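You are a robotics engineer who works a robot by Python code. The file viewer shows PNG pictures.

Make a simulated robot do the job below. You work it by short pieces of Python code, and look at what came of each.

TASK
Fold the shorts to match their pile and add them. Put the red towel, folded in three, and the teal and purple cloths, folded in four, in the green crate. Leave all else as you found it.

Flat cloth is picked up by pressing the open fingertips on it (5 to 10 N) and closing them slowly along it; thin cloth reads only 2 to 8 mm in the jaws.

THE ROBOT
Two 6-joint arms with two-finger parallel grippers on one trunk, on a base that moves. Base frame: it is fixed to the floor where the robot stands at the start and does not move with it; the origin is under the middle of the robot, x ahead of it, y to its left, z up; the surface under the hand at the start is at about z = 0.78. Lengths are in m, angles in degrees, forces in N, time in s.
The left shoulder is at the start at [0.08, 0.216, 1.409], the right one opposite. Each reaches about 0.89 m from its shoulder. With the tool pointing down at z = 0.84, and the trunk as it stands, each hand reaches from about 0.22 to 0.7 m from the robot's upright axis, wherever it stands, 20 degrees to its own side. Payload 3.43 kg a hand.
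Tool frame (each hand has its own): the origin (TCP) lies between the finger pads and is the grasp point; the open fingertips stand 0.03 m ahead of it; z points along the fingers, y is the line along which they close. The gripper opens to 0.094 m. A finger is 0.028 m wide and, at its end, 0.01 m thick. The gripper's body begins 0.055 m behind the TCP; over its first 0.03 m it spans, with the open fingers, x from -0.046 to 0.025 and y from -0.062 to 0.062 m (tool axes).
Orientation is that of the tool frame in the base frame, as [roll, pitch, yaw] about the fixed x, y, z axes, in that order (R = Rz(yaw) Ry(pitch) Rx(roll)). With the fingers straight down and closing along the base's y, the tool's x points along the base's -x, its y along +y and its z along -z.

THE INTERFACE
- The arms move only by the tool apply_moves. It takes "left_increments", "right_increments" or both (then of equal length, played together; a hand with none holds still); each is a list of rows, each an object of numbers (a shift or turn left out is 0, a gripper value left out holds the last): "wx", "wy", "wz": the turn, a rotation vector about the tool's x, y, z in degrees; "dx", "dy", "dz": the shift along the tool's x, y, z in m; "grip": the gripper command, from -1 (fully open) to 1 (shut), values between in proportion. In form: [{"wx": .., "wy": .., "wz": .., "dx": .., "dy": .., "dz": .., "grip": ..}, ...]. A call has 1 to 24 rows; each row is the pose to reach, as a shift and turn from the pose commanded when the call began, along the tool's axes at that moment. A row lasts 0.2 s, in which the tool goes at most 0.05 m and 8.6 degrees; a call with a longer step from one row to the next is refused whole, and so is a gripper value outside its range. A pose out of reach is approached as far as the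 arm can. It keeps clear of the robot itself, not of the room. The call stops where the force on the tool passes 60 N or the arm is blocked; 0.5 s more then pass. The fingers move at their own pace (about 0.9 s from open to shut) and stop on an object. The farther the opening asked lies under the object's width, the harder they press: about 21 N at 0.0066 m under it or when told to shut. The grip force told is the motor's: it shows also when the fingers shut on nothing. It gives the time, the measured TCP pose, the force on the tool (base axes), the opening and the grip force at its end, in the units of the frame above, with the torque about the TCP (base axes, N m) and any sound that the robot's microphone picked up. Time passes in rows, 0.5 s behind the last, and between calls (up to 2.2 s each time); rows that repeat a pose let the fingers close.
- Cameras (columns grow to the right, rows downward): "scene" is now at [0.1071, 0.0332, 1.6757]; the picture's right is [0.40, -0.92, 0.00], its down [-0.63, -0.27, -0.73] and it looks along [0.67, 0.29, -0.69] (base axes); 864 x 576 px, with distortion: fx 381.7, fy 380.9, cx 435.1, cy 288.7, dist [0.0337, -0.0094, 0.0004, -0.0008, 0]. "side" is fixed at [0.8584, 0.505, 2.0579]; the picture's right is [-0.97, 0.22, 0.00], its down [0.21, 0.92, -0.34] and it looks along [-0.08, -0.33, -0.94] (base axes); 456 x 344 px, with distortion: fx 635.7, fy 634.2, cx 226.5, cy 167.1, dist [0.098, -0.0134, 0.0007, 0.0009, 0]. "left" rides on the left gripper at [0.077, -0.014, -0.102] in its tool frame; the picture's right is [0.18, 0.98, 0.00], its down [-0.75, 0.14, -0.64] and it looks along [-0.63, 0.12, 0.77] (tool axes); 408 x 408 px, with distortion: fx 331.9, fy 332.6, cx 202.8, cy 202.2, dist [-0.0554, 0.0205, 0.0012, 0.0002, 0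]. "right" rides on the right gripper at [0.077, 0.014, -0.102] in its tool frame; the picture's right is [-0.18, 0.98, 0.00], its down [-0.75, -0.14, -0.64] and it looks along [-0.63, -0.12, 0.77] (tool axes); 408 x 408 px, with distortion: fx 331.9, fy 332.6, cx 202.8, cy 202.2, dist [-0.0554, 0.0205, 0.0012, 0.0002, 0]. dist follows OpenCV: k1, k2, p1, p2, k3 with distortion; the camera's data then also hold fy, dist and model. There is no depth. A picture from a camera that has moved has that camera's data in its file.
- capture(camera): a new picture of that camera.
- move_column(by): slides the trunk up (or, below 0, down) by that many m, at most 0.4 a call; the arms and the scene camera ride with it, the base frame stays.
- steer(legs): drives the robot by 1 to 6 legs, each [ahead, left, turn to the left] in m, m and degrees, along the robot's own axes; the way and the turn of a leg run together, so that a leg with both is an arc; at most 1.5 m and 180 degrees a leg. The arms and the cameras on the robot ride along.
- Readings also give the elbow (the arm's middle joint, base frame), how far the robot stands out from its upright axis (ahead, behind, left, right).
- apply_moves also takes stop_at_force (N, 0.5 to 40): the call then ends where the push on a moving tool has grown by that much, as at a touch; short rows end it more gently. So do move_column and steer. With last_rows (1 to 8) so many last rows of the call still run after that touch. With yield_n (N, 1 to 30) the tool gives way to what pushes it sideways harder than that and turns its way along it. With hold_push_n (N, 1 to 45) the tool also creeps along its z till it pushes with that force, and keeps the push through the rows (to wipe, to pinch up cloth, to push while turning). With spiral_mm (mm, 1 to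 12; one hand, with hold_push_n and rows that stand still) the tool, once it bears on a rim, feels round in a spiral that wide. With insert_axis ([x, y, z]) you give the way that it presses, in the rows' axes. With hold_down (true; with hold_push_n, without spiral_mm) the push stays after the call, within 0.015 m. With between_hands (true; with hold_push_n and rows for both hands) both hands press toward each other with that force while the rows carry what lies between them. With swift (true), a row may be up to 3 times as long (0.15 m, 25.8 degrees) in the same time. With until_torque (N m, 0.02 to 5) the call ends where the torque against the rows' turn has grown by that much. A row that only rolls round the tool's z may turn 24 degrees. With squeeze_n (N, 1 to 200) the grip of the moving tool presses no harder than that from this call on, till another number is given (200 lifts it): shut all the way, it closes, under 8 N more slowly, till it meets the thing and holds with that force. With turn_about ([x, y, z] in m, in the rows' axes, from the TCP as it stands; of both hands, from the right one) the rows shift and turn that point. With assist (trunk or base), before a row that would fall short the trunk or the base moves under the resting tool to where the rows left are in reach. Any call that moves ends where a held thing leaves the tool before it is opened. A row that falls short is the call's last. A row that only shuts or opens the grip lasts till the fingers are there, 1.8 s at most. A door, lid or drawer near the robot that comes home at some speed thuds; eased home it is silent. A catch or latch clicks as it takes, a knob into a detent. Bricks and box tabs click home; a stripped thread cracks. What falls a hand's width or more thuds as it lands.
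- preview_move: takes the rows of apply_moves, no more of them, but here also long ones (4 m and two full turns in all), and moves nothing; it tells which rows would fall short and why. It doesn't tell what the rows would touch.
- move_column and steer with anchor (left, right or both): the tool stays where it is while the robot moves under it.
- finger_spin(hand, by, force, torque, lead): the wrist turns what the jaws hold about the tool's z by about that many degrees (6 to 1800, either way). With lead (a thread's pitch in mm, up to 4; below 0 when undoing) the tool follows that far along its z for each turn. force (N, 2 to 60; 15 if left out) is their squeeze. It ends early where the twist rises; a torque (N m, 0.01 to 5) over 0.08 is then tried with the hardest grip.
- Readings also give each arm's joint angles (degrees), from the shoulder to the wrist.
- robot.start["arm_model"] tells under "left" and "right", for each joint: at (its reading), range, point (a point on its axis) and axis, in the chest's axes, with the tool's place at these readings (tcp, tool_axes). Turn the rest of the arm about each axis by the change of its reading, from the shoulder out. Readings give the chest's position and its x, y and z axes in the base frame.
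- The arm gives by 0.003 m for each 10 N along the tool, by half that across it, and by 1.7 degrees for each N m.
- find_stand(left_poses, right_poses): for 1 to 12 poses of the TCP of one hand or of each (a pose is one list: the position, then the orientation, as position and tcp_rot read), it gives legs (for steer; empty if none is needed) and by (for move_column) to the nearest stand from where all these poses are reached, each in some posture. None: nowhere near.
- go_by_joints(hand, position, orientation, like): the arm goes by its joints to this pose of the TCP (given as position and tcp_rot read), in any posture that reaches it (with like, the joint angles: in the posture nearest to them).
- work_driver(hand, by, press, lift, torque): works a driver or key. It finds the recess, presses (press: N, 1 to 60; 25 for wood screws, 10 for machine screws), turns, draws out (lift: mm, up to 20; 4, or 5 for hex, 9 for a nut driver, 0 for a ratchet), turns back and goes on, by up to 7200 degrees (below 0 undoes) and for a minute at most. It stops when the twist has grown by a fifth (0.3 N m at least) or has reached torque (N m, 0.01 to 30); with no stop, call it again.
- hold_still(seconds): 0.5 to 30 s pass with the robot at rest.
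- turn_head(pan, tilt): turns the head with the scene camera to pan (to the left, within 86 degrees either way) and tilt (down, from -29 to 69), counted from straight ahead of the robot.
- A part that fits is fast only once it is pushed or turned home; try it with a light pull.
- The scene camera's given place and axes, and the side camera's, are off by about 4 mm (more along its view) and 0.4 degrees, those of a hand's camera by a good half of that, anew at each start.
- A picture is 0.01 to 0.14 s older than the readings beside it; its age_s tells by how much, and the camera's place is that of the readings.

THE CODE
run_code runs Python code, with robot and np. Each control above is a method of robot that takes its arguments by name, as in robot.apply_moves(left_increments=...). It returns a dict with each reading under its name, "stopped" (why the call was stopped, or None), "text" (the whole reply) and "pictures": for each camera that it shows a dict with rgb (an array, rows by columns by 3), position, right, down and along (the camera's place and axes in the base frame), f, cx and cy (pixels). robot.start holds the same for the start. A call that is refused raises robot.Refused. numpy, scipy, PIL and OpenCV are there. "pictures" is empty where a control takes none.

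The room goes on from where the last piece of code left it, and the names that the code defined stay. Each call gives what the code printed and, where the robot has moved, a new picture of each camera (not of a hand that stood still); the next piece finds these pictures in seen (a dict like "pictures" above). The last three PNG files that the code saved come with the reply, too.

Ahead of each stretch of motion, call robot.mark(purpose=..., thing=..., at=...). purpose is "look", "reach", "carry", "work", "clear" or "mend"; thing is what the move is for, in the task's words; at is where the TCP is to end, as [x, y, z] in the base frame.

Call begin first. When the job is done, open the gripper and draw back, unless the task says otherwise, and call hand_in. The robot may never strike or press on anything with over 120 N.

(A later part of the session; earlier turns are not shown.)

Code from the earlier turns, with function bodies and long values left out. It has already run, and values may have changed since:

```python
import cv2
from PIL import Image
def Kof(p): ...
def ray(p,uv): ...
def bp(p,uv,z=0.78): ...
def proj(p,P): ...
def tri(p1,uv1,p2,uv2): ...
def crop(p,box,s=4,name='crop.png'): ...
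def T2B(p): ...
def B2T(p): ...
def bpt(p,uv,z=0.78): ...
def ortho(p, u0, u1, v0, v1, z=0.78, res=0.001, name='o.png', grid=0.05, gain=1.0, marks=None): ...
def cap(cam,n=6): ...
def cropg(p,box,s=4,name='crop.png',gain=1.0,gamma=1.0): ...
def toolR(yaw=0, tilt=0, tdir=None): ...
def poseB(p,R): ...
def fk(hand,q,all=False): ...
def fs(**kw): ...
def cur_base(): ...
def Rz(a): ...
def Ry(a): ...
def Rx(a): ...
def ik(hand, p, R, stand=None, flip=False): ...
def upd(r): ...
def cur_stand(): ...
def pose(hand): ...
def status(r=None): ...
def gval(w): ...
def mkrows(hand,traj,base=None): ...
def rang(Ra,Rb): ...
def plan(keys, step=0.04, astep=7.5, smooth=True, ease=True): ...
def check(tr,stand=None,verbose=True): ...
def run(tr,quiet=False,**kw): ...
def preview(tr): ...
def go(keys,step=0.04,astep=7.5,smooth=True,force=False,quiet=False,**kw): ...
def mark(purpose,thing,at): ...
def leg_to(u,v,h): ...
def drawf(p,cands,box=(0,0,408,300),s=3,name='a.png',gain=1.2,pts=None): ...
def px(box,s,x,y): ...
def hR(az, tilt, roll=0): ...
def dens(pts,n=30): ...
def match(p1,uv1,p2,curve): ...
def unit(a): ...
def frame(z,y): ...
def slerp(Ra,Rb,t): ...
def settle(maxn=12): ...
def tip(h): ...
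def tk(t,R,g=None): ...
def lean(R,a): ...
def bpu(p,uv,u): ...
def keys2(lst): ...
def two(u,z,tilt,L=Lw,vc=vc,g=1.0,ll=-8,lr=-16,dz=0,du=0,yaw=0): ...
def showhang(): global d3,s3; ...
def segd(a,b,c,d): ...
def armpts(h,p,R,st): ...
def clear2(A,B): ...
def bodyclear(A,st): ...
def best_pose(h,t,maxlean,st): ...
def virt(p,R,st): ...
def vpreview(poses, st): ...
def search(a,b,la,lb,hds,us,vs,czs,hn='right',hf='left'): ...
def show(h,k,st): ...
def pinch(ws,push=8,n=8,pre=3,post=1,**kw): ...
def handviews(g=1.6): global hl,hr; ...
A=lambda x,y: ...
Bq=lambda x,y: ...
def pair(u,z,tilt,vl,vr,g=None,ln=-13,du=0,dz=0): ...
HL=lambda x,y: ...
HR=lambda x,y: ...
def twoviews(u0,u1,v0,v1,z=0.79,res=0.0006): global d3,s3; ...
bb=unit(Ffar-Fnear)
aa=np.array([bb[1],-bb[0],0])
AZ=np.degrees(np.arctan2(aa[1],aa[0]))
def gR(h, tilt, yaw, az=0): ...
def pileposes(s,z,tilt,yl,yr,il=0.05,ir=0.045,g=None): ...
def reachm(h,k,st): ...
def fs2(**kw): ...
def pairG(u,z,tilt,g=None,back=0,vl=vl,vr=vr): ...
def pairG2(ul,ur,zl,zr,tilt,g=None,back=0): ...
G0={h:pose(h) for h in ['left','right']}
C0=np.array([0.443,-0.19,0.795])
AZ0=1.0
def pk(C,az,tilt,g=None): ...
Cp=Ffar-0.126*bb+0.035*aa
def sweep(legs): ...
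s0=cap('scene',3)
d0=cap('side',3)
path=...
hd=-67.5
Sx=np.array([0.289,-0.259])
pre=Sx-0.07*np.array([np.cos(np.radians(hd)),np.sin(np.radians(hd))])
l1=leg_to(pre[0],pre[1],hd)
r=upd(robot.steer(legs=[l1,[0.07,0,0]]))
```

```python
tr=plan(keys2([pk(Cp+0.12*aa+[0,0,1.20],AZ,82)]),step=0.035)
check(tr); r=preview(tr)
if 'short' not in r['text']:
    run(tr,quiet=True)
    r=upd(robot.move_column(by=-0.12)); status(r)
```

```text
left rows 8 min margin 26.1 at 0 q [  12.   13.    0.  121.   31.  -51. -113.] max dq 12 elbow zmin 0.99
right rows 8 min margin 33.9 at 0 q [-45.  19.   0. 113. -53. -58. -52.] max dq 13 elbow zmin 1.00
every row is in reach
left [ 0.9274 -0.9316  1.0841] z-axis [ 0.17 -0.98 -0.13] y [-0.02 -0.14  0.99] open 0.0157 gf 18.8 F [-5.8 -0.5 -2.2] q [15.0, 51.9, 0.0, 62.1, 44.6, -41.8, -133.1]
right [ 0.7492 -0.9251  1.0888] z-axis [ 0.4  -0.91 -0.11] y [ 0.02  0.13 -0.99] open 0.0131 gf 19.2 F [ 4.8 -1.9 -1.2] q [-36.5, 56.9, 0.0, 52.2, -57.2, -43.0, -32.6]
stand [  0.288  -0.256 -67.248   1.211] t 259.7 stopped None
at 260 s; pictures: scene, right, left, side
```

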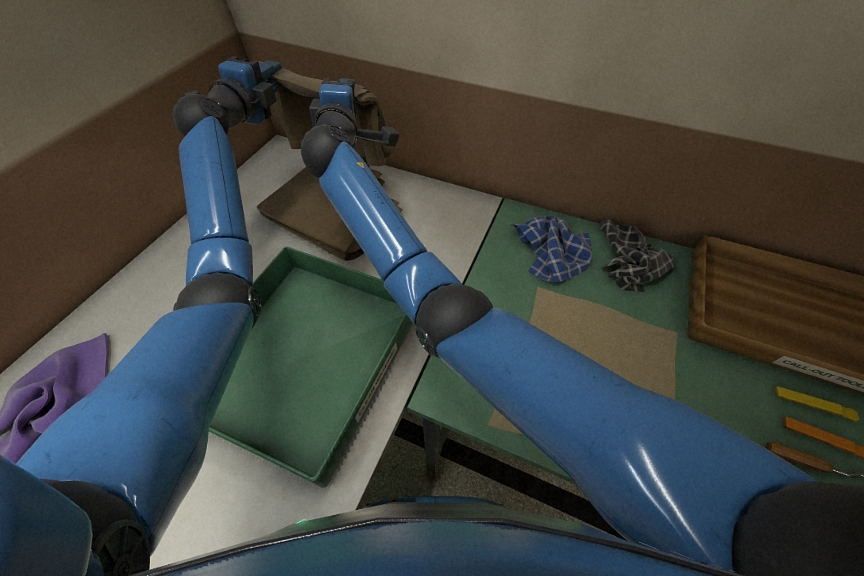

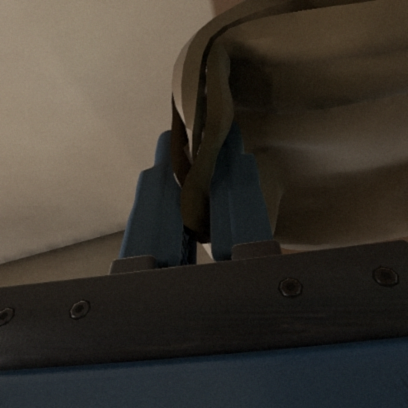

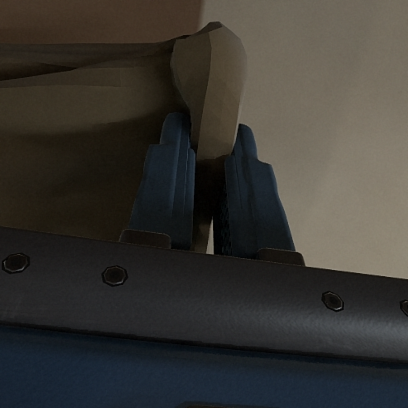

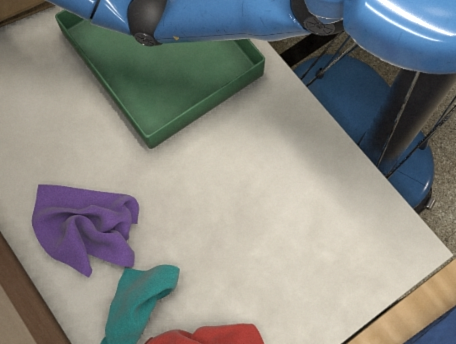

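```python
s1=cap('scene',6)
box=(200,40,440,290); S=4.5
im=np.array(cropg(s1,box,S,None,gain=2.4))
def ov(im,p,pts,box,S,col=(255,255,0),r=5):
    for q in pts:
        uv=(proj(p,T2B(q))[0]+0.5-np.array(box[:2]))*S; cv2.circle(im,tuple(int(x) for x in uv),r,col,1)
pile=[(0.994,-0.819,0.812),(0.725,-0.783,0.812),(0.961,-1.077,0.812),(0.776,-1.051,0.812)]
ov(im,s1,pile,box,S)
ov(im,s1,[(0.828,-0.727,0.845),(0.52,-0.727,0.845)],box,S,(0,255,255))
ov(im,s1,[pose('left')[0],pose('right')[0]],box,S,(255,0,0))
Image.fromarray(im).save('a.png')
print(G0,C0,AZ0)
```

```text
{'left': (array([ 0.41056771, -0.11459336,  0.8052    ]), array([[-2.85456114e-01,  3.75627003e-01,  8.81713764e-01],
       [ 9.51474781e-01,  7.40586025e-04,  3.07725841e-01],
       [ 1.14937150e-01,  9.26770633e-01, -3.57611025e-01]])), 'right': (array([ 0.43057054, -0.29184712,  0.8063    ]), array([[ 0.49569815, -0.37291383,  0.78435873],
       [-0.84489704,  0.00203601,  0.53492508],
       [-0.20107792, -0.92786374, -0.31406455]]))} [ 0.443 -0.19   0.795] 1.0
at 261 s; pictures: a.png
```

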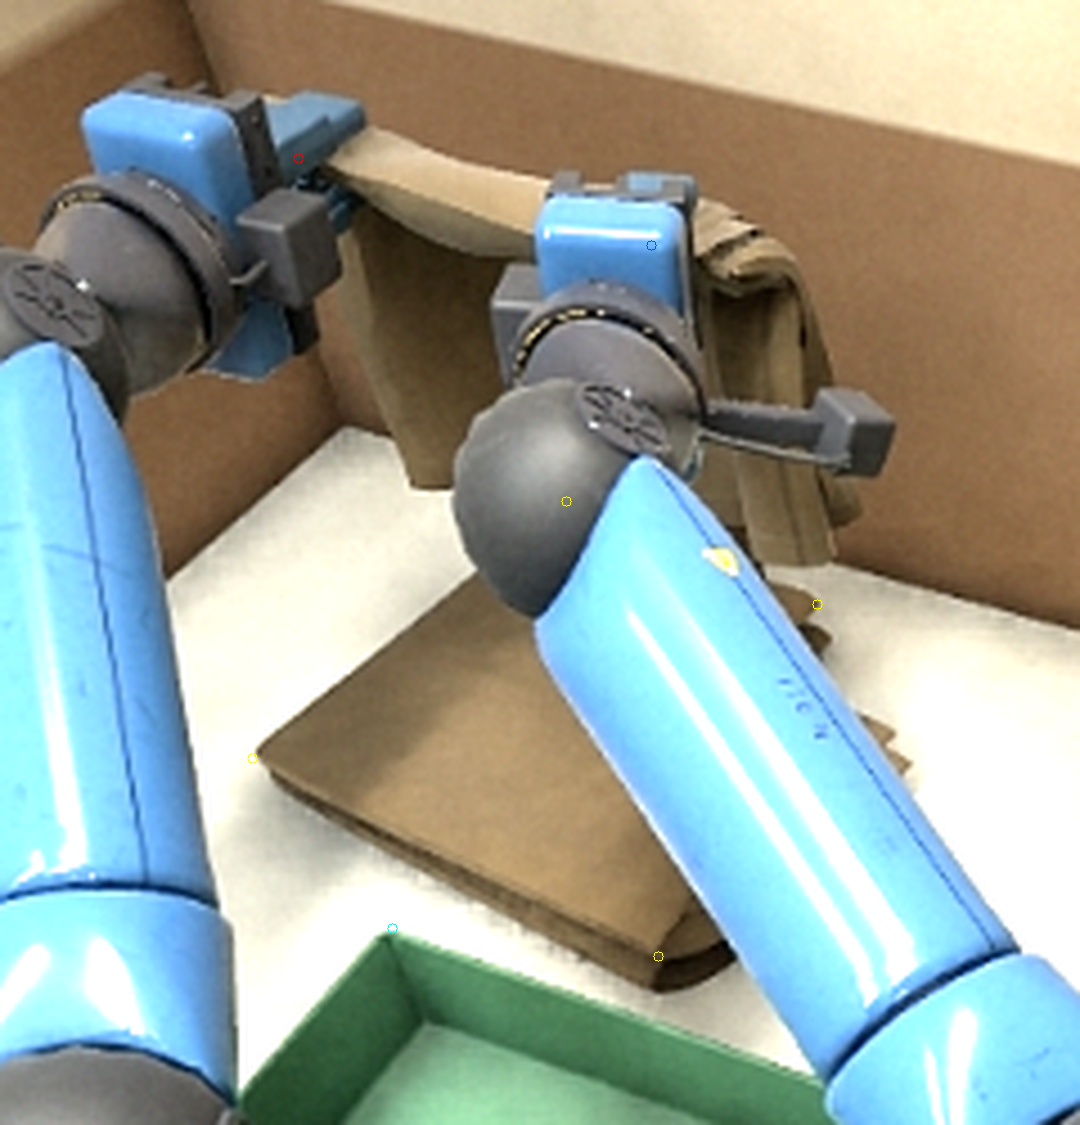

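```python
def on_s(p,uv,s):
    d=B2T(ray(p,uv)[0]); o=B2T(p['position']); t=(s-(o-Cp)@aa)/(d@aa); q=o+t*d; return np.round([(q-Cp)@aa,(q-Cp)@bb,q[2]],3)
for nm,xy in [('waist far',(412,487)),('a',(835,560)),('b',(755,562)),('c',(860,515))]:
    print(nm,[on_s(s1,px(box,S,*xy),s) for s in [0.15,0.17,0.195,0.22]])
for q in pile: print(np.round([(np.array(q)-Cp)@aa,(np.array(q)-Cp)@bb],3))
for h in ['left','right']:
    q=pose(h)[0]; print(h,np.round([(q-Cp)@aa,(q-Cp)@bb,q[2]],3))
handviews(2.2)
```

```text
waist far [array([0.15 , 0.166, 0.853]), array([0.17 , 0.193, 0.831]), array([0.195, 0.227, 0.804]), array([0.22 , 0.261, 0.777])]
a [array([ 0.15 , -0.137,  0.921]), array([ 0.17 , -0.121,  0.901]), array([ 0.195, -0.1  ,  0.877]), array([ 0.22 , -0.08 ,  0.853])]
b [array([ 0.15 , -0.085,  0.899]), array([ 0.17 , -0.066,  0.879]), array([ 0.195, -0.043,  0.854]), array([ 0.22 , -0.021,  0.829])]
c [array([ 0.15 , -0.156,  0.953]), array([ 0.17 , -0.14 ,  0.935]), array([ 0.195, -0.12 ,  0.913]), array([ 0.22 , -0.101,  0.89 ])]
[-0.035  0.126]
[-0.035 -0.145]
[0.225 0.128]
[ 0.224 -0.059]
left [0.085 0.075 1.084]
right [ 0.103 -0.103  1.089]
at 261 s; pictures: h.png
```

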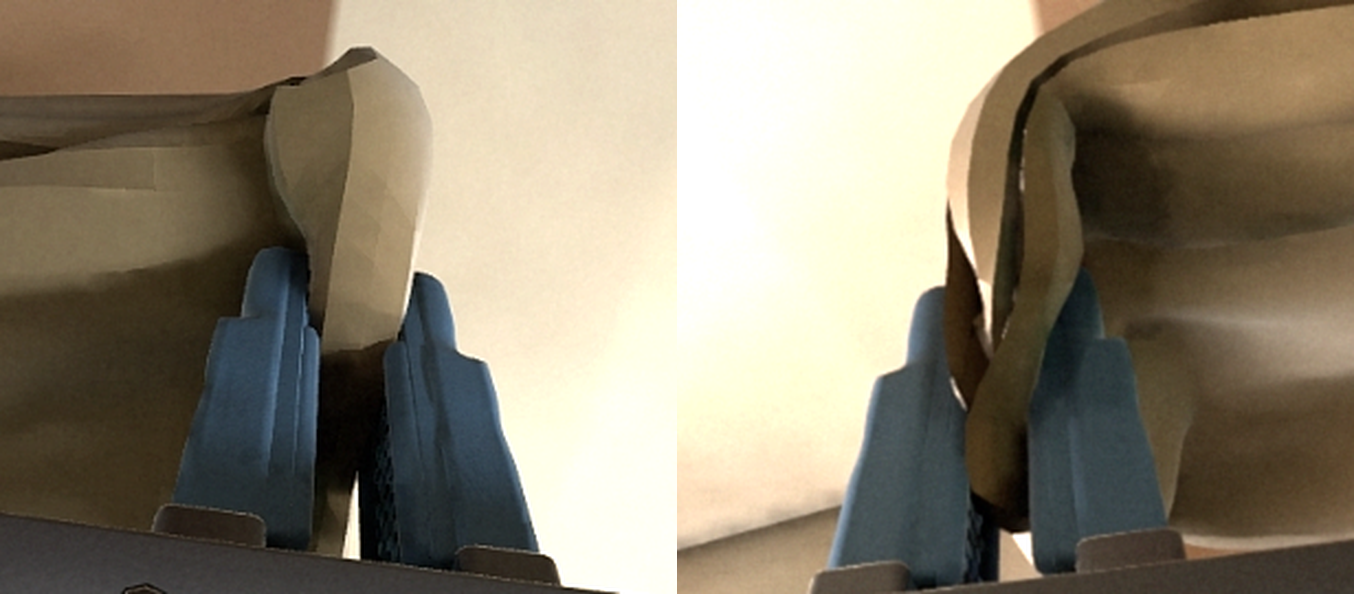

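```python
cropg(s0,(270,130,450,290),6,'a.png',gain=2.2); cropg(d0,(290,20,456,250),5,'b.png',gain=1.5)
Cold=np.array([0.564,-0.04,1.17]); M=Rz(AZ+29)
P,e=tri(s0,px((0,0,864,576),1.5,472,352),d0,px((0,0,456,344),2.2,725,495)); P=B2T(P); print(P,e,Rz(29)@(P-Cold))
P,e=tri(s0,px((0,0,864,576),1.5,647,368),d0,px((0,0,456,344),2.2,682,289)); P=B2T(P); print(P,e,Rz(29)@(P-Cold))
```

```text
[0.65328238 0.03735286 0.94593014] 0.07434713410350775 [ 0.04058672  0.1109393  -0.22406986]
[ 0.5903946  -0.17409382  0.95829553] 0.03354606414853559 [ 0.08809521 -0.10448474 -0.21170447]
at 261 s; pictures: a.png, b.png
```

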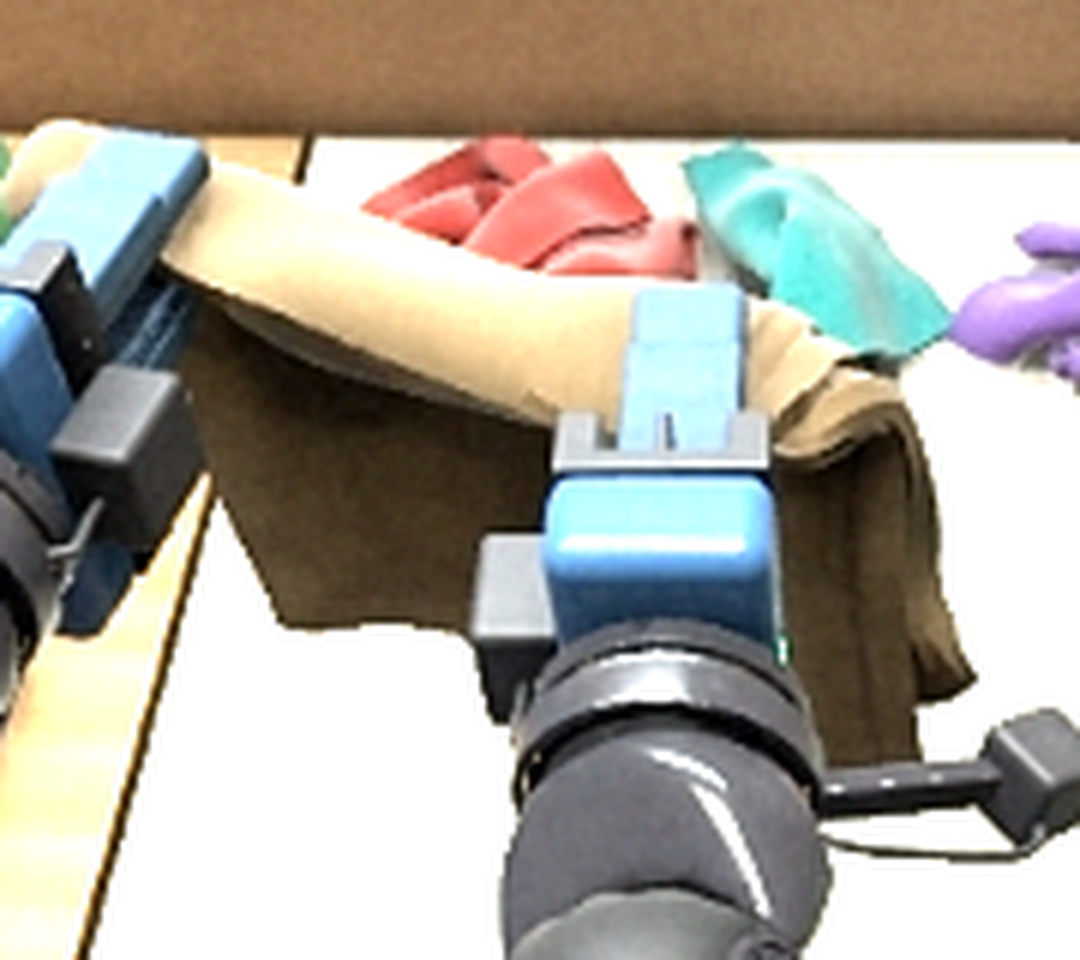

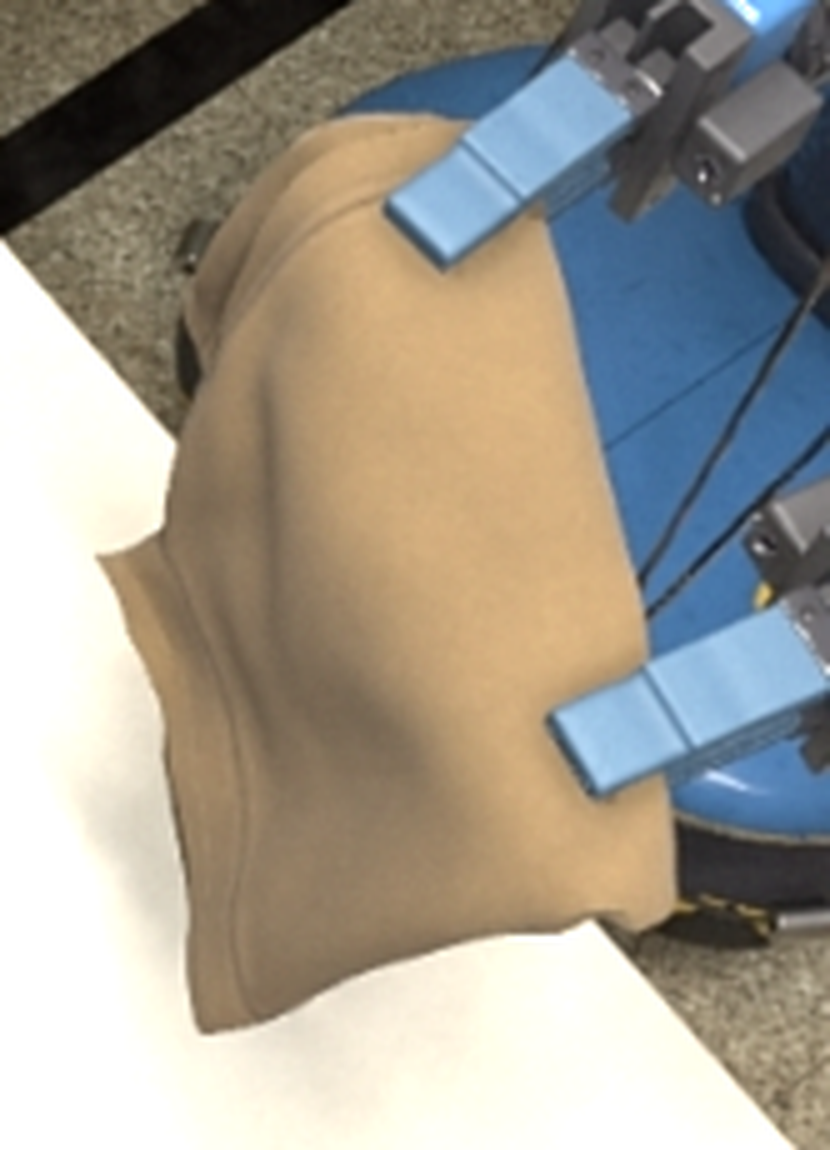

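```python
def rayin(p,uv,C,az):
    d=Rz(-az)@B2T(ray(p,uv)[0]); o=Rz(-az)@(B2T(p['position'])-C); return o,d
def tri2(o1,d1,o2,d2):
    t=np.linalg.lstsq(np.stack([d1,-d2],1),o2-o1,rcond=None)[0]; a=o1+d1*t[0]; b=o2+d2*t[1]; return ((a+b)/2).round(3),np.linalg.norm(a-b).round(3)
Cn=Cp+0.12*aa+[0,0,1.078]
b0=(270,130,450,290)
for n,(x0,x1) in {'hem far':((282,627),(412,487)),'hem near':((918,765),(835,560)),'tip':((975,682),(860,515))}.items():
    print(n,tri2(*rayin(s0,px(b0,6,*x0),Cold,-29),*rayin(s1,px(box,S,*x1),Cn,AZ)))
path=[(0.155,1.04,84),(0.157,0.995,81),(0.125,0.955,75),(0.075,0.908,66),(0.03,0.865,56),(0,0.835,45)]
tr=plan(keys2([pk(Cp+s*aa+[0,0,z],AZ,t) for s,z,t in path]),step=0.016,astep=4); check(tr); r=preview(tr)
print(pk(Cp+[0,0,0.835],AZ,45))
```

```text
hem far (array([-0.033,  0.074, -0.153]), np.float64(0.008))
hem near (array([ 0.018, -0.146, -0.146]), np.float64(0.002))
tip (array([ 0.044, -0.148, -0.134]), np.float64(0.006))
left rows 20 min margin 14.9 at 6 q [  13.   56.    0.   37.   62.  -29. -157.] max dq 6 elbow zmin 0.96
right rows 20 min margin 25.1 at 6 q [-33.  61.   0.  27. -77. -33.  -5.] max dq 5 elbow zmin 1.00
every row is in reach
((array([ 0.94303082, -0.82261843,  0.85654531]), array([[ 0.97472595, -0.09965668,  0.19994467],
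       [ 0.07388775, -0.70081758, -0.70950357],
       [ 0.21083151,  0.70634501, -0.67574167]]), None), (array([ 0.76490282, -0.81491443,  0.85095206]), array([[-0.8941724 ,  0.10208089,  0.43593029],
       [-0.24766209,  0.6983597 , -0.67153348],
       [-0.37298688, -0.70843011, -0.5991724 ]]), None))
at 261 s; pictures: scene, side
```

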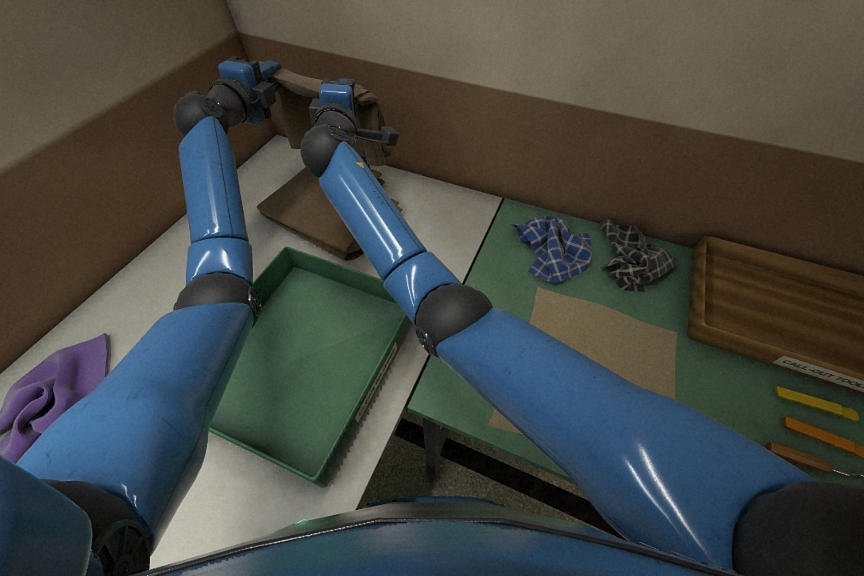

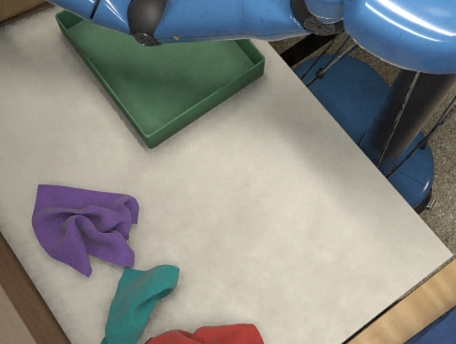

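```python
path=[(0.152,0.012,1.04,84),(0.158,0.014,1.0,79),(0.148,0.014,0.968,73),(0.105,0.010,0.935,68),(0.06,0.005,0.895,61)]
tr=plan(keys2([pk(Cp+s*aa+b*bb+[0,0,z],AZ,t) for s,b,z,t in path]),step=0.016,astep=4); ok=check(tr); r=preview(tr)
if ok and 'short' not in r['text']:
    run(tr)
    s1=cap('scene',4); im=np.array(cropg(s1,box,S,None,gain=2.4)); ov(im,s1,pile,box,S); Image.fromarray(im).save('a.png')
```

```text
left rows 15 min margin 12.0 at 5 q [  13.   61.    0.   31.   64.  -29. -160.] max dq 7 elbow zmin 0.97
right rows 15 min margin -6.1 at 6 q [-34.  67.   0.  17. -78. -32.   0.] max dq 10 elbow zmin 1.02
right hand would fall short: row 6, 7, 8 (row 6: the arm is stretched; short by 0.007 m and 1.0 degrees; another posture of the arm reaches the last pose; with assist the robot looks for a place from which the rows are in reach)
at 261 s; pictures: scene, side
```

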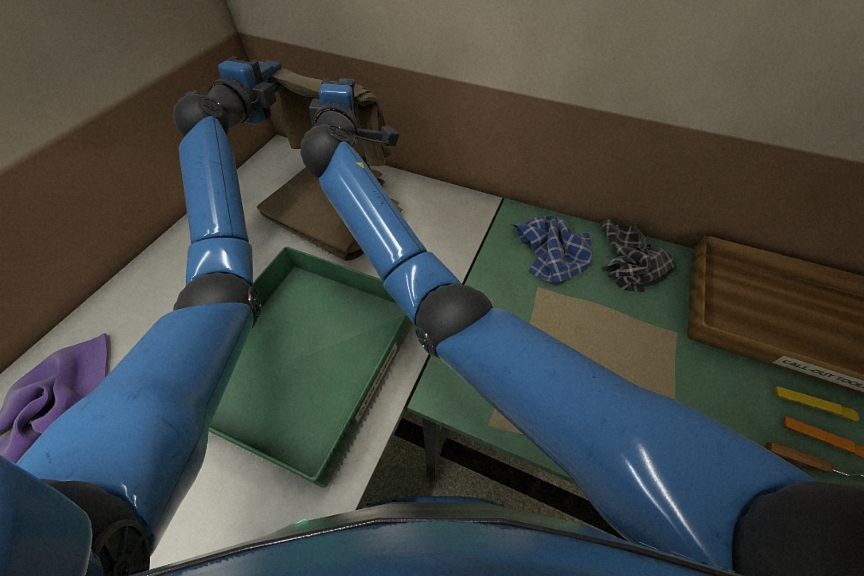

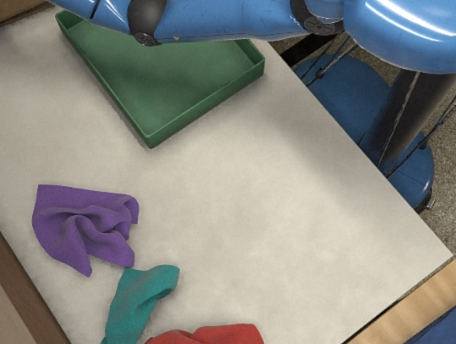

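```python
c=cur_stand()
path=[(0.152,0.012,1.03,86),(0.158,0.014,1.0,86),(0.148,0.014,0.968,83),(0.105,0.010,0.935,75),(0.06,0.005,0.895,64),(0.025,0,0.862,54),(0,0,0.835,45)]
for cz in [1.211,1.18]:
    st=(c[0],c[1],c[2],cz)
    for s,b,z,t in path:
        k=pk(Cp+s*aa+b*bb+[0,0,z],AZ,t); rl=reachm('left',k[0],st); rr=reachm('right',k[1],st)
        print(cz,s,z,t,'reach %.3f %.3f'%(rl[0],rr[0]),'m %.0f %.0f'%(rl[1],rr[1]),'elb',rl[2][1].round(2),'wr',rl[2][2].round(2),rr[2][2].round(2))
```

```text
1.211 0.152 1.03 86 reach 0.016 0.002 m 10 22 elb [ 0.71 -0.51  1.05] wr [ 0.9  -0.77  1.04] [ 0.68 -0.77  1.05]
1.211 0.158 1.0 86 reach 0.003 -0.010 m -5 -9 elb [ 0.72 -0.52  1.07] wr [ 0.9  -0.77  1.01] [ 0.68 -0.78  1.02]
1.211 0.148 0.968 83 reach 0.003 -0.013 m -5 -12 elb [ 0.72 -0.51  1.06] wr [ 0.9  -0.76  0.99] [ 0.68 -0.77  1.  ]
1.211 0.105 0.935 75 reach 0.029 0.003 m 19 23 elb [ 0.7  -0.48  1.  ] wr [ 0.91 -0.72  0.99] [ 0.68 -0.73  0.99]
1.211 0.06 0.895 64 reach 0.052 0.016 m 31 36 elb [ 0.7  -0.45  0.97] wr [ 0.9  -0.69  0.99] [ 0.68 -0.7   0.98]
1.211 0.025 0.862 54 reach 0.066 0.024 m 35 42 elb [ 0.69 -0.44  0.96] wr [ 0.9  -0.68  0.99] [ 0.67 -0.68  0.98]
1.211 0 0.835 45 reach 0.067 0.024 m 36 42 elb [ 0.69 -0.44  0.96] wr [ 0.9  -0.68  1.  ] [ 0.68 -0.68  0.97]
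1.18 0.152 1.03 86 reach 0.023 0.009 m 19 30 elb [ 0.71 -0.51  1.02] wr [ 0.9  -0.77  1.04] [ 0.68 -0.77  1.05]
1.18 0.158 1.0 86 reach 0.011 -0.002 m 6 -1 elb [ 0.71 -0.51  1.03] wr [ 0.9  -0.77  1.01] [ 0.68 -0.78  1.02]
1.18 0.148 0.968 83 reach 0.012 -0.004 m 7 -3 elb [ 0.71 -0.51  1.02] wr [ 0.9  -0.76  0.99] [ 0.68 -0.77  1.  ]
1.18 0.105 0.935 75 reach 0.039 0.012 m 27 33 elb [ 0.7  -0.48  0.97] wr [ 0.91 -0.72  0.99] [ 0.68 -0.73  0.99]
1.18 0.06 0.895 64 reach 0.062 0.026 m 35 43 elb [ 0.7  -0.46  0.94] wr [ 0.9  -0.69  0.99] [ 0.68 -0.7   0.98]
1.18 0.025 0.862 54 reach 0.076 0.034 m 38 48 elb [ 0.69 -0.44  0.93] wr [ 0.9  -0.68  0.99] [ 0.67 -0.68  0.98]
1.18 0 0.835 45 reach 0.077 0.034 m 38 48 elb [ 0.69 -0.44  0.93] wr [ 0.9  -0.68  1.  ] [ 0.68 -0.68  0.97]
at 261 s; pictures: none, as the robot has not moved
```

```python
r=upd(robot.move_column(by=-0.03))
path=[(0.148,0.012,1.025,80),(0.150,0.013,0.998,76),(0.138,0.013,0.967,71),(0.10,0.010,0.933,66),(0.06,0.005,0.895,60)]
tr=plan(keys2([pk(Cp+s*aa+b*bb+[0,0,z],AZ,t) for s,b,z,t in path]),step=0.016,astep=4); ok=check(tr); r=preview(tr)
if ok and 'short' not in r['text']:
    run(tr)
    s1=cap('scene',4); im=np.array(cropg(s1,box,S,None,gain=2.4)); ov(im,s1,pile,box,S); Image.fromarray(im).save('a.png')
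```

```text
left rows 13 min margin 29.1 at 3 q [  14.   59.    0.   43.   49.  -36. -143.] max dq 7 elbow zmin 0.95
right rows 13 min margin 26.4 at 4 q [-34.  65.   0.  28. -62. -36. -16.] max dq 8 elbow zmin 0.99
every row is in reach
left [ 0.9408 -0.8782  0.9085] z-axis [ 0.17 -0.86 -0.48] y [-0.07 -0.5   0.87] open 0.0157 gf 18.8 F [-3.9  0.2 -2.7] q [17.6, 45.1, 0.0, 61.8, 32.0, -53.3, -134.9]
right [ 0.7631 -0.8707  0.9073] z-axis [ 0.42 -0.8  -0.42] y [ 0.08  0.5  -0.86] open 0.013 gf 18.7 F [ 1.2 -2.3 -1.5] q [-39.6, 52.5, 0.0, 45.3, -45.0, -47.2, -22.1]
stand [  0.288  -0.256 -67.248   1.18 ] t 265.7 stopped None
EXTRA ["left joints allow a turn about the tool's z of: [30.0, -300.0]", "right joints allow a turn about the tool's z of: [190.0, -150.0]"]
at 266 s; pictures: scene, right, left, side, a.png
```

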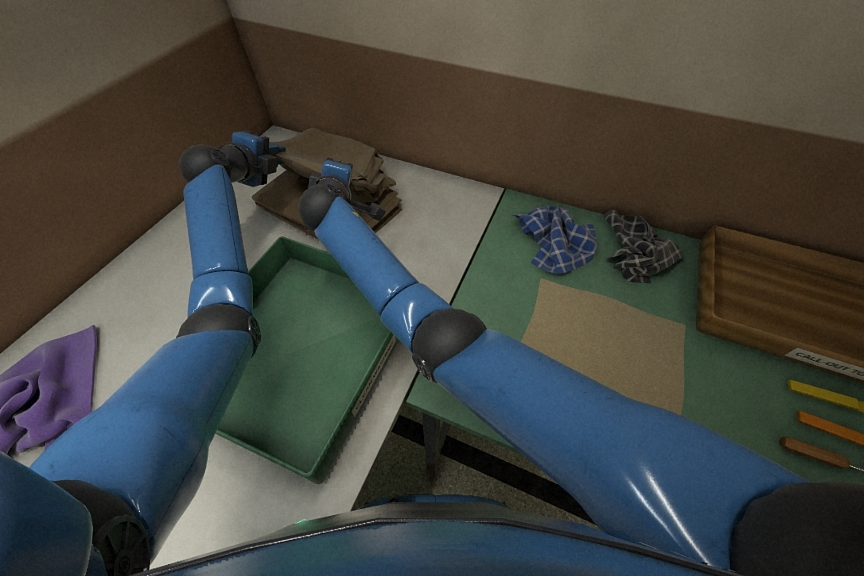

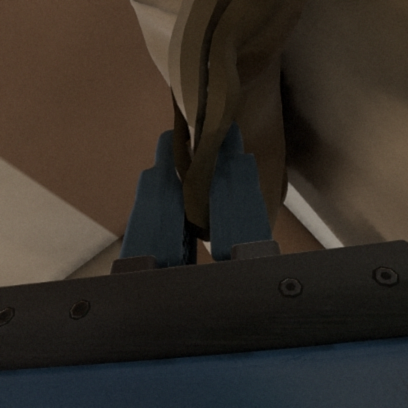

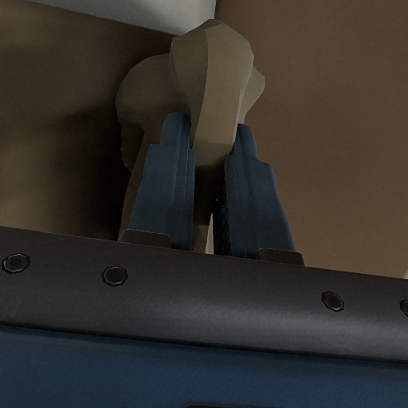

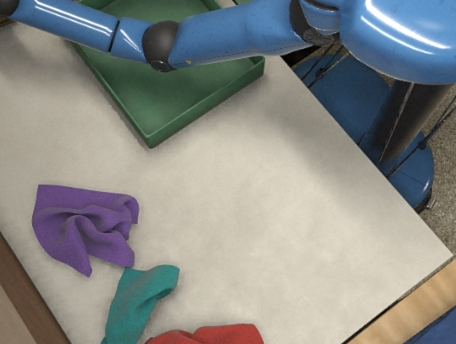

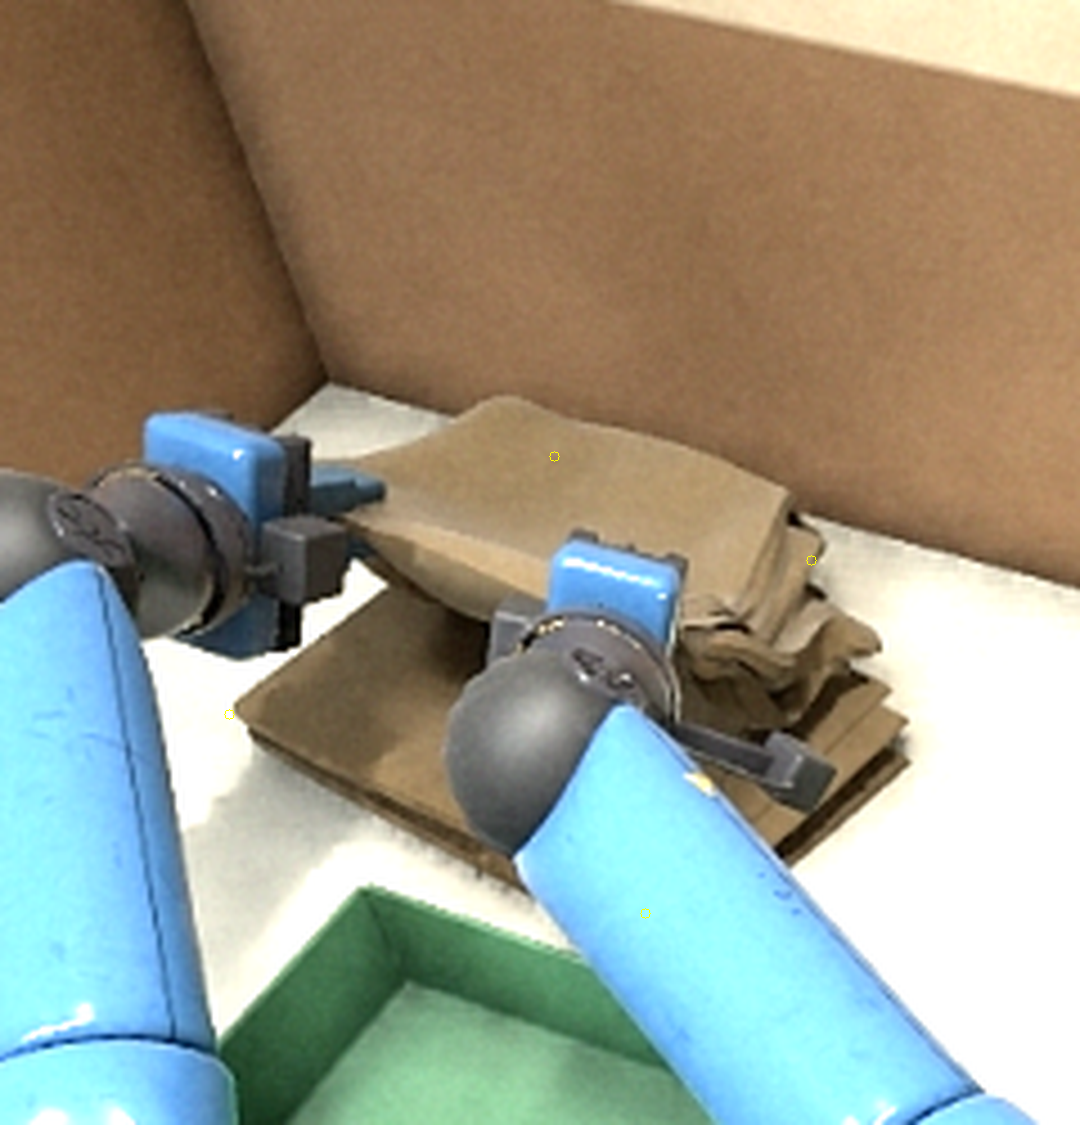

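```python
hl=cap('left',4); hr=cap('right',4)
a=cropg(hl,(0,0,408,280),1.8,None,gain=2.6); b=cropg(hr,(0,0,408,280),1.8,None,gain=3)
Image.fromarray(np.hstack([np.array(a),np.array(b)])).save('h.png')
s1=cap('scene',10); cropg(s1,(320,120,420,240),9,'a.png',gain=2.8)
```

```text
at 266 s; pictures: h.png, a.png
```

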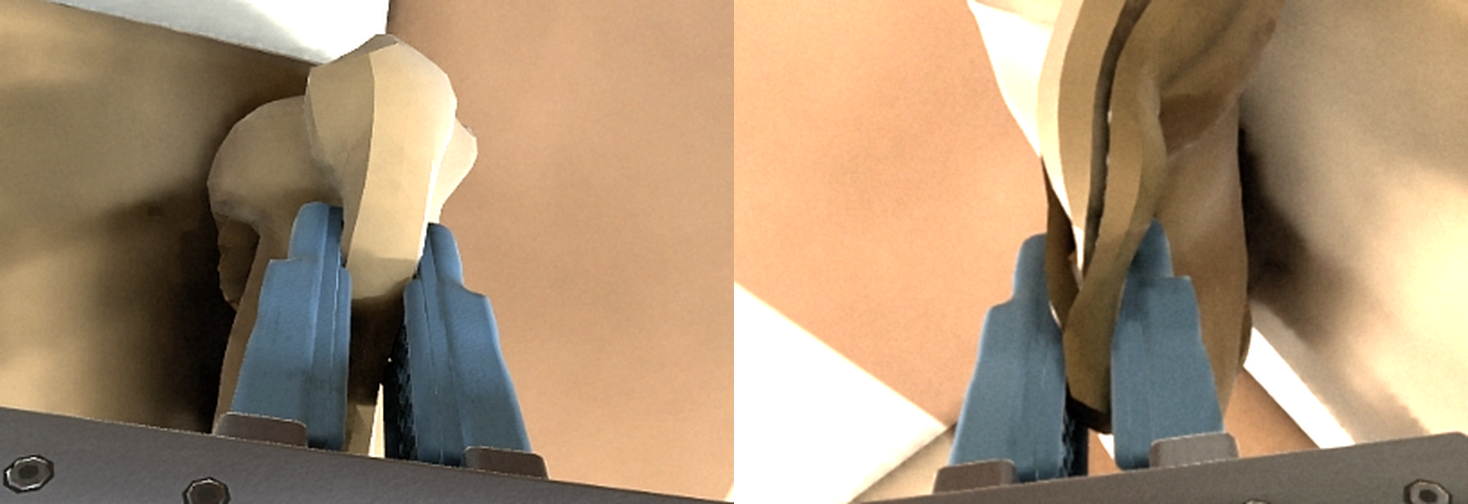

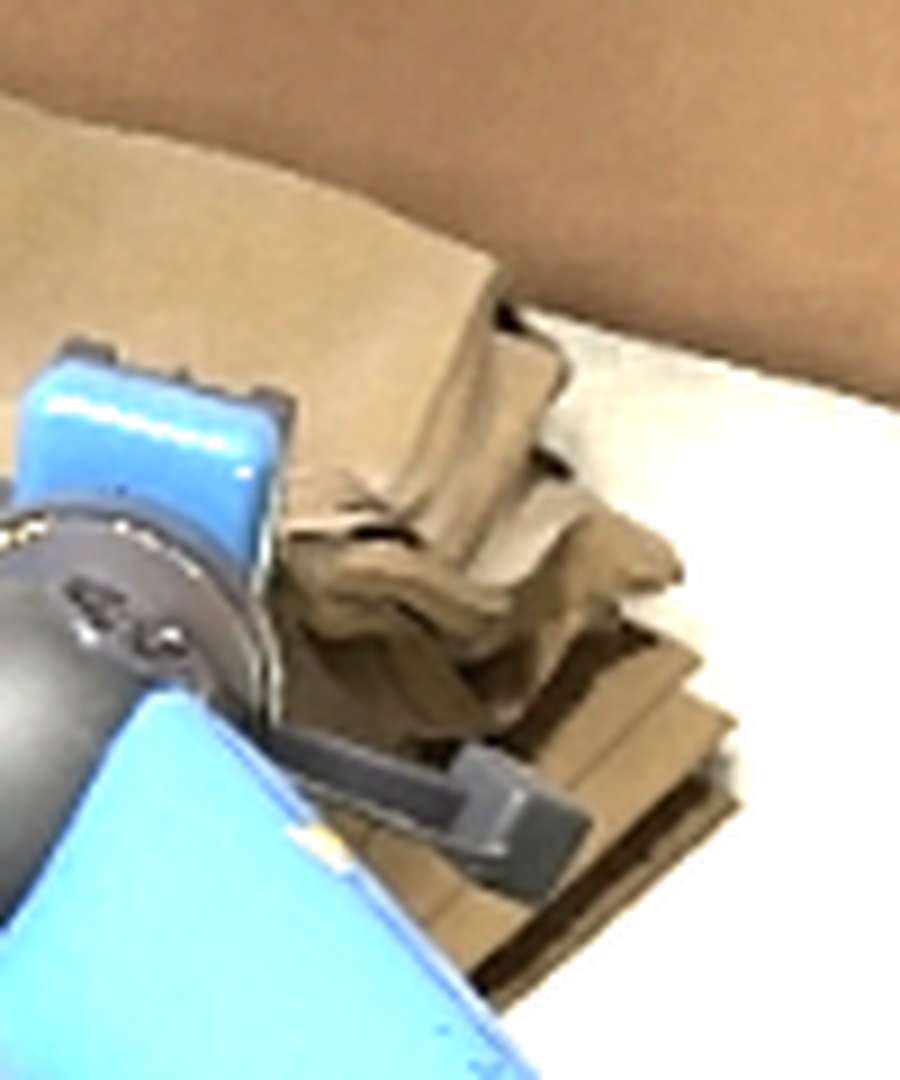

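```python
path=[(0.028,0.002,0.872,55),(0.0,0.0,0.845,47)]
tr=plan(keys2([pk(Cp+s*aa+b*bb+[0,0,z],AZ,t) for s,b,z,t in path]),step=0.014,astep=4); ok=check(tr)
if ok:
    run(tr)
    s1=cap('scene',8); box=(220,90,440,270); S=5.5; im=np.array(cropg(s1,box,S,None,gain=2.6)); ov(im,s1,pile,box,S); Image.fromarray(im).save('a.png')
```

```text
left rows 6 min margin 37.4 at 0 q [  18.   44.    0.   63.   31.  -55. -135.] max dq 3 elbow zmin 0.93
right rows 6 min margin 44.6 at 0 q [-40.  52.   0.  47. -44. -48. -22.] max dq 3 elbow zmin 0.96
left [ 0.9432 -0.8223  0.8658] z-axis [ 0.2  -0.73 -0.65] y [-0.1  -0.68  0.73] open 0.0157 gf 17.9 F [-3.9 -1.6 -2.1] q [19.3, 40.2, 0.0, 69.7, 22.0, -65.4, -133.6]
right [ 0.7652 -0.8146  0.8605] z-axis [ 0.43 -0.69 -0.58] y [ 0.1   0.67 -0.73] open 0.0128 gf 18.8 F [ 2.2 -2.1 -0.4] q [-42.3, 48.1, 0.0, 51.1, -33.3, -54.3, -22.5]
stand [  0.288  -0.256 -67.248   1.18 ] t 267.4 stopped None
EXTRA ["left joints allow a turn about the tool's z of: [30.0, -300.0]", "right joints allow a turn about the tool's z of: [190.0, -150.0]"]
at 268 s; pictures: scene, right, left, side, a.png
```

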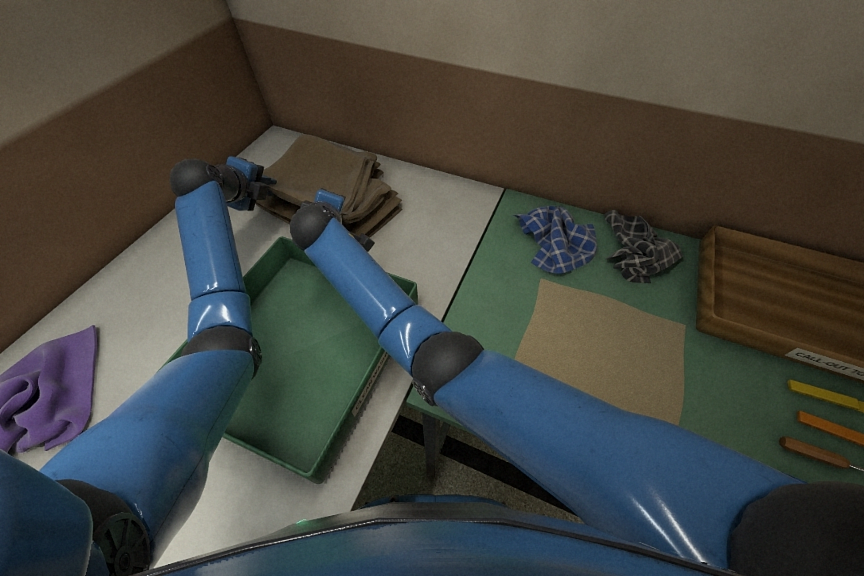

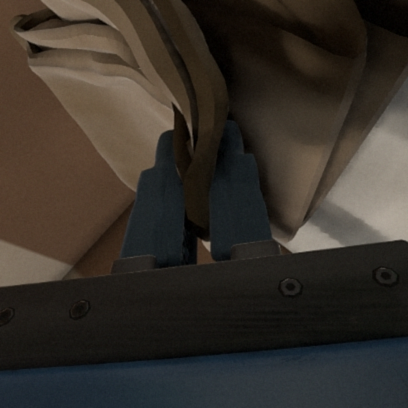

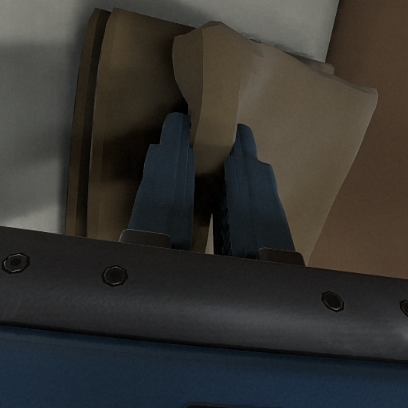

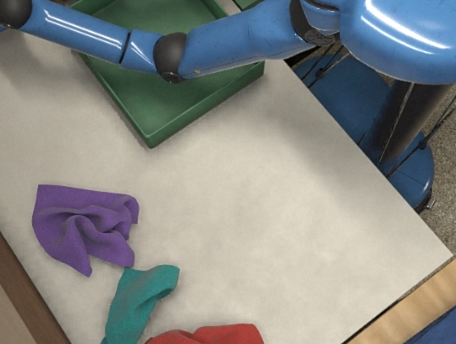

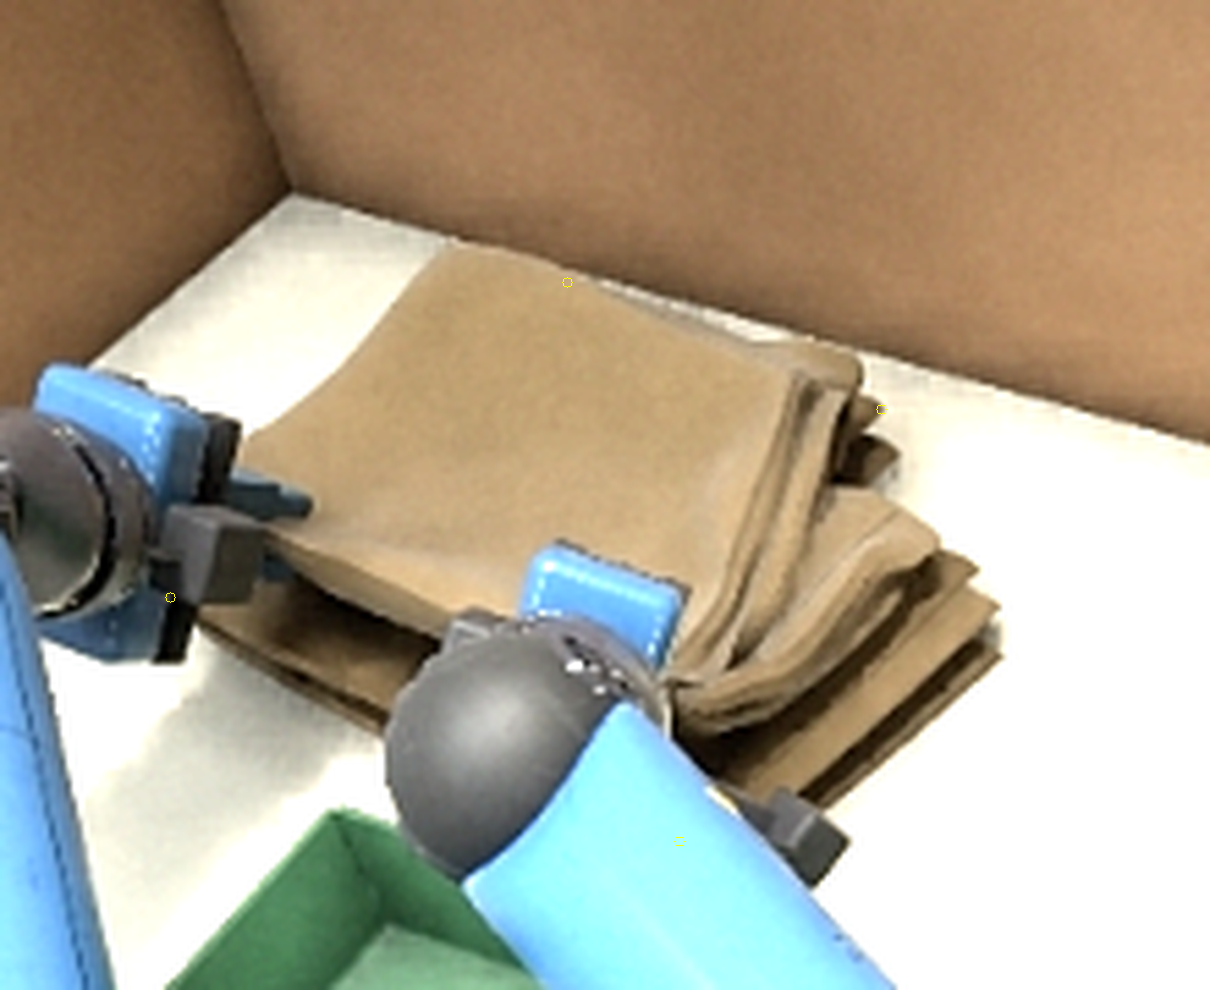

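```python
hl=cap('left',5); hr=cap('right',5)
a=cropg(hl,(40,0,408,270),3,'h.png',gain=2.6); b=cropg(hr,(0,0,408,270),3,'b.png',gain=3)
def rel(q): q=np.array(q); return np.round([(q-Cp)@aa,(q-Cp)@bb,q[2]],3)
P,e=tri(s1,px(box,S,450,242),hl,(377,91)); print(rel(B2T(P)),e)
P,e=tri(s1,px(box,S,800,372),hr,(15,22)); print(rel(B2T(P)),e)
P,e=tri(s1,px(box,S,840,390),hr,(15,22)); print(rel(B2T(P)),e)
P,e=tri(s1,px(box,S,800,372),hr,(27,55)); print(rel(B2T(P)),e)
```

```text
[0.162 0.124 0.872] 0.0030008740130937376
[ 0.192 -0.056  0.847] 0.021325309758254075
[ 0.192 -0.066  0.845] 0.003115823440923077
[ 0.182 -0.051  0.855] 0.0003470230552608551
at 268 s; pictures: h.png, b.png
```

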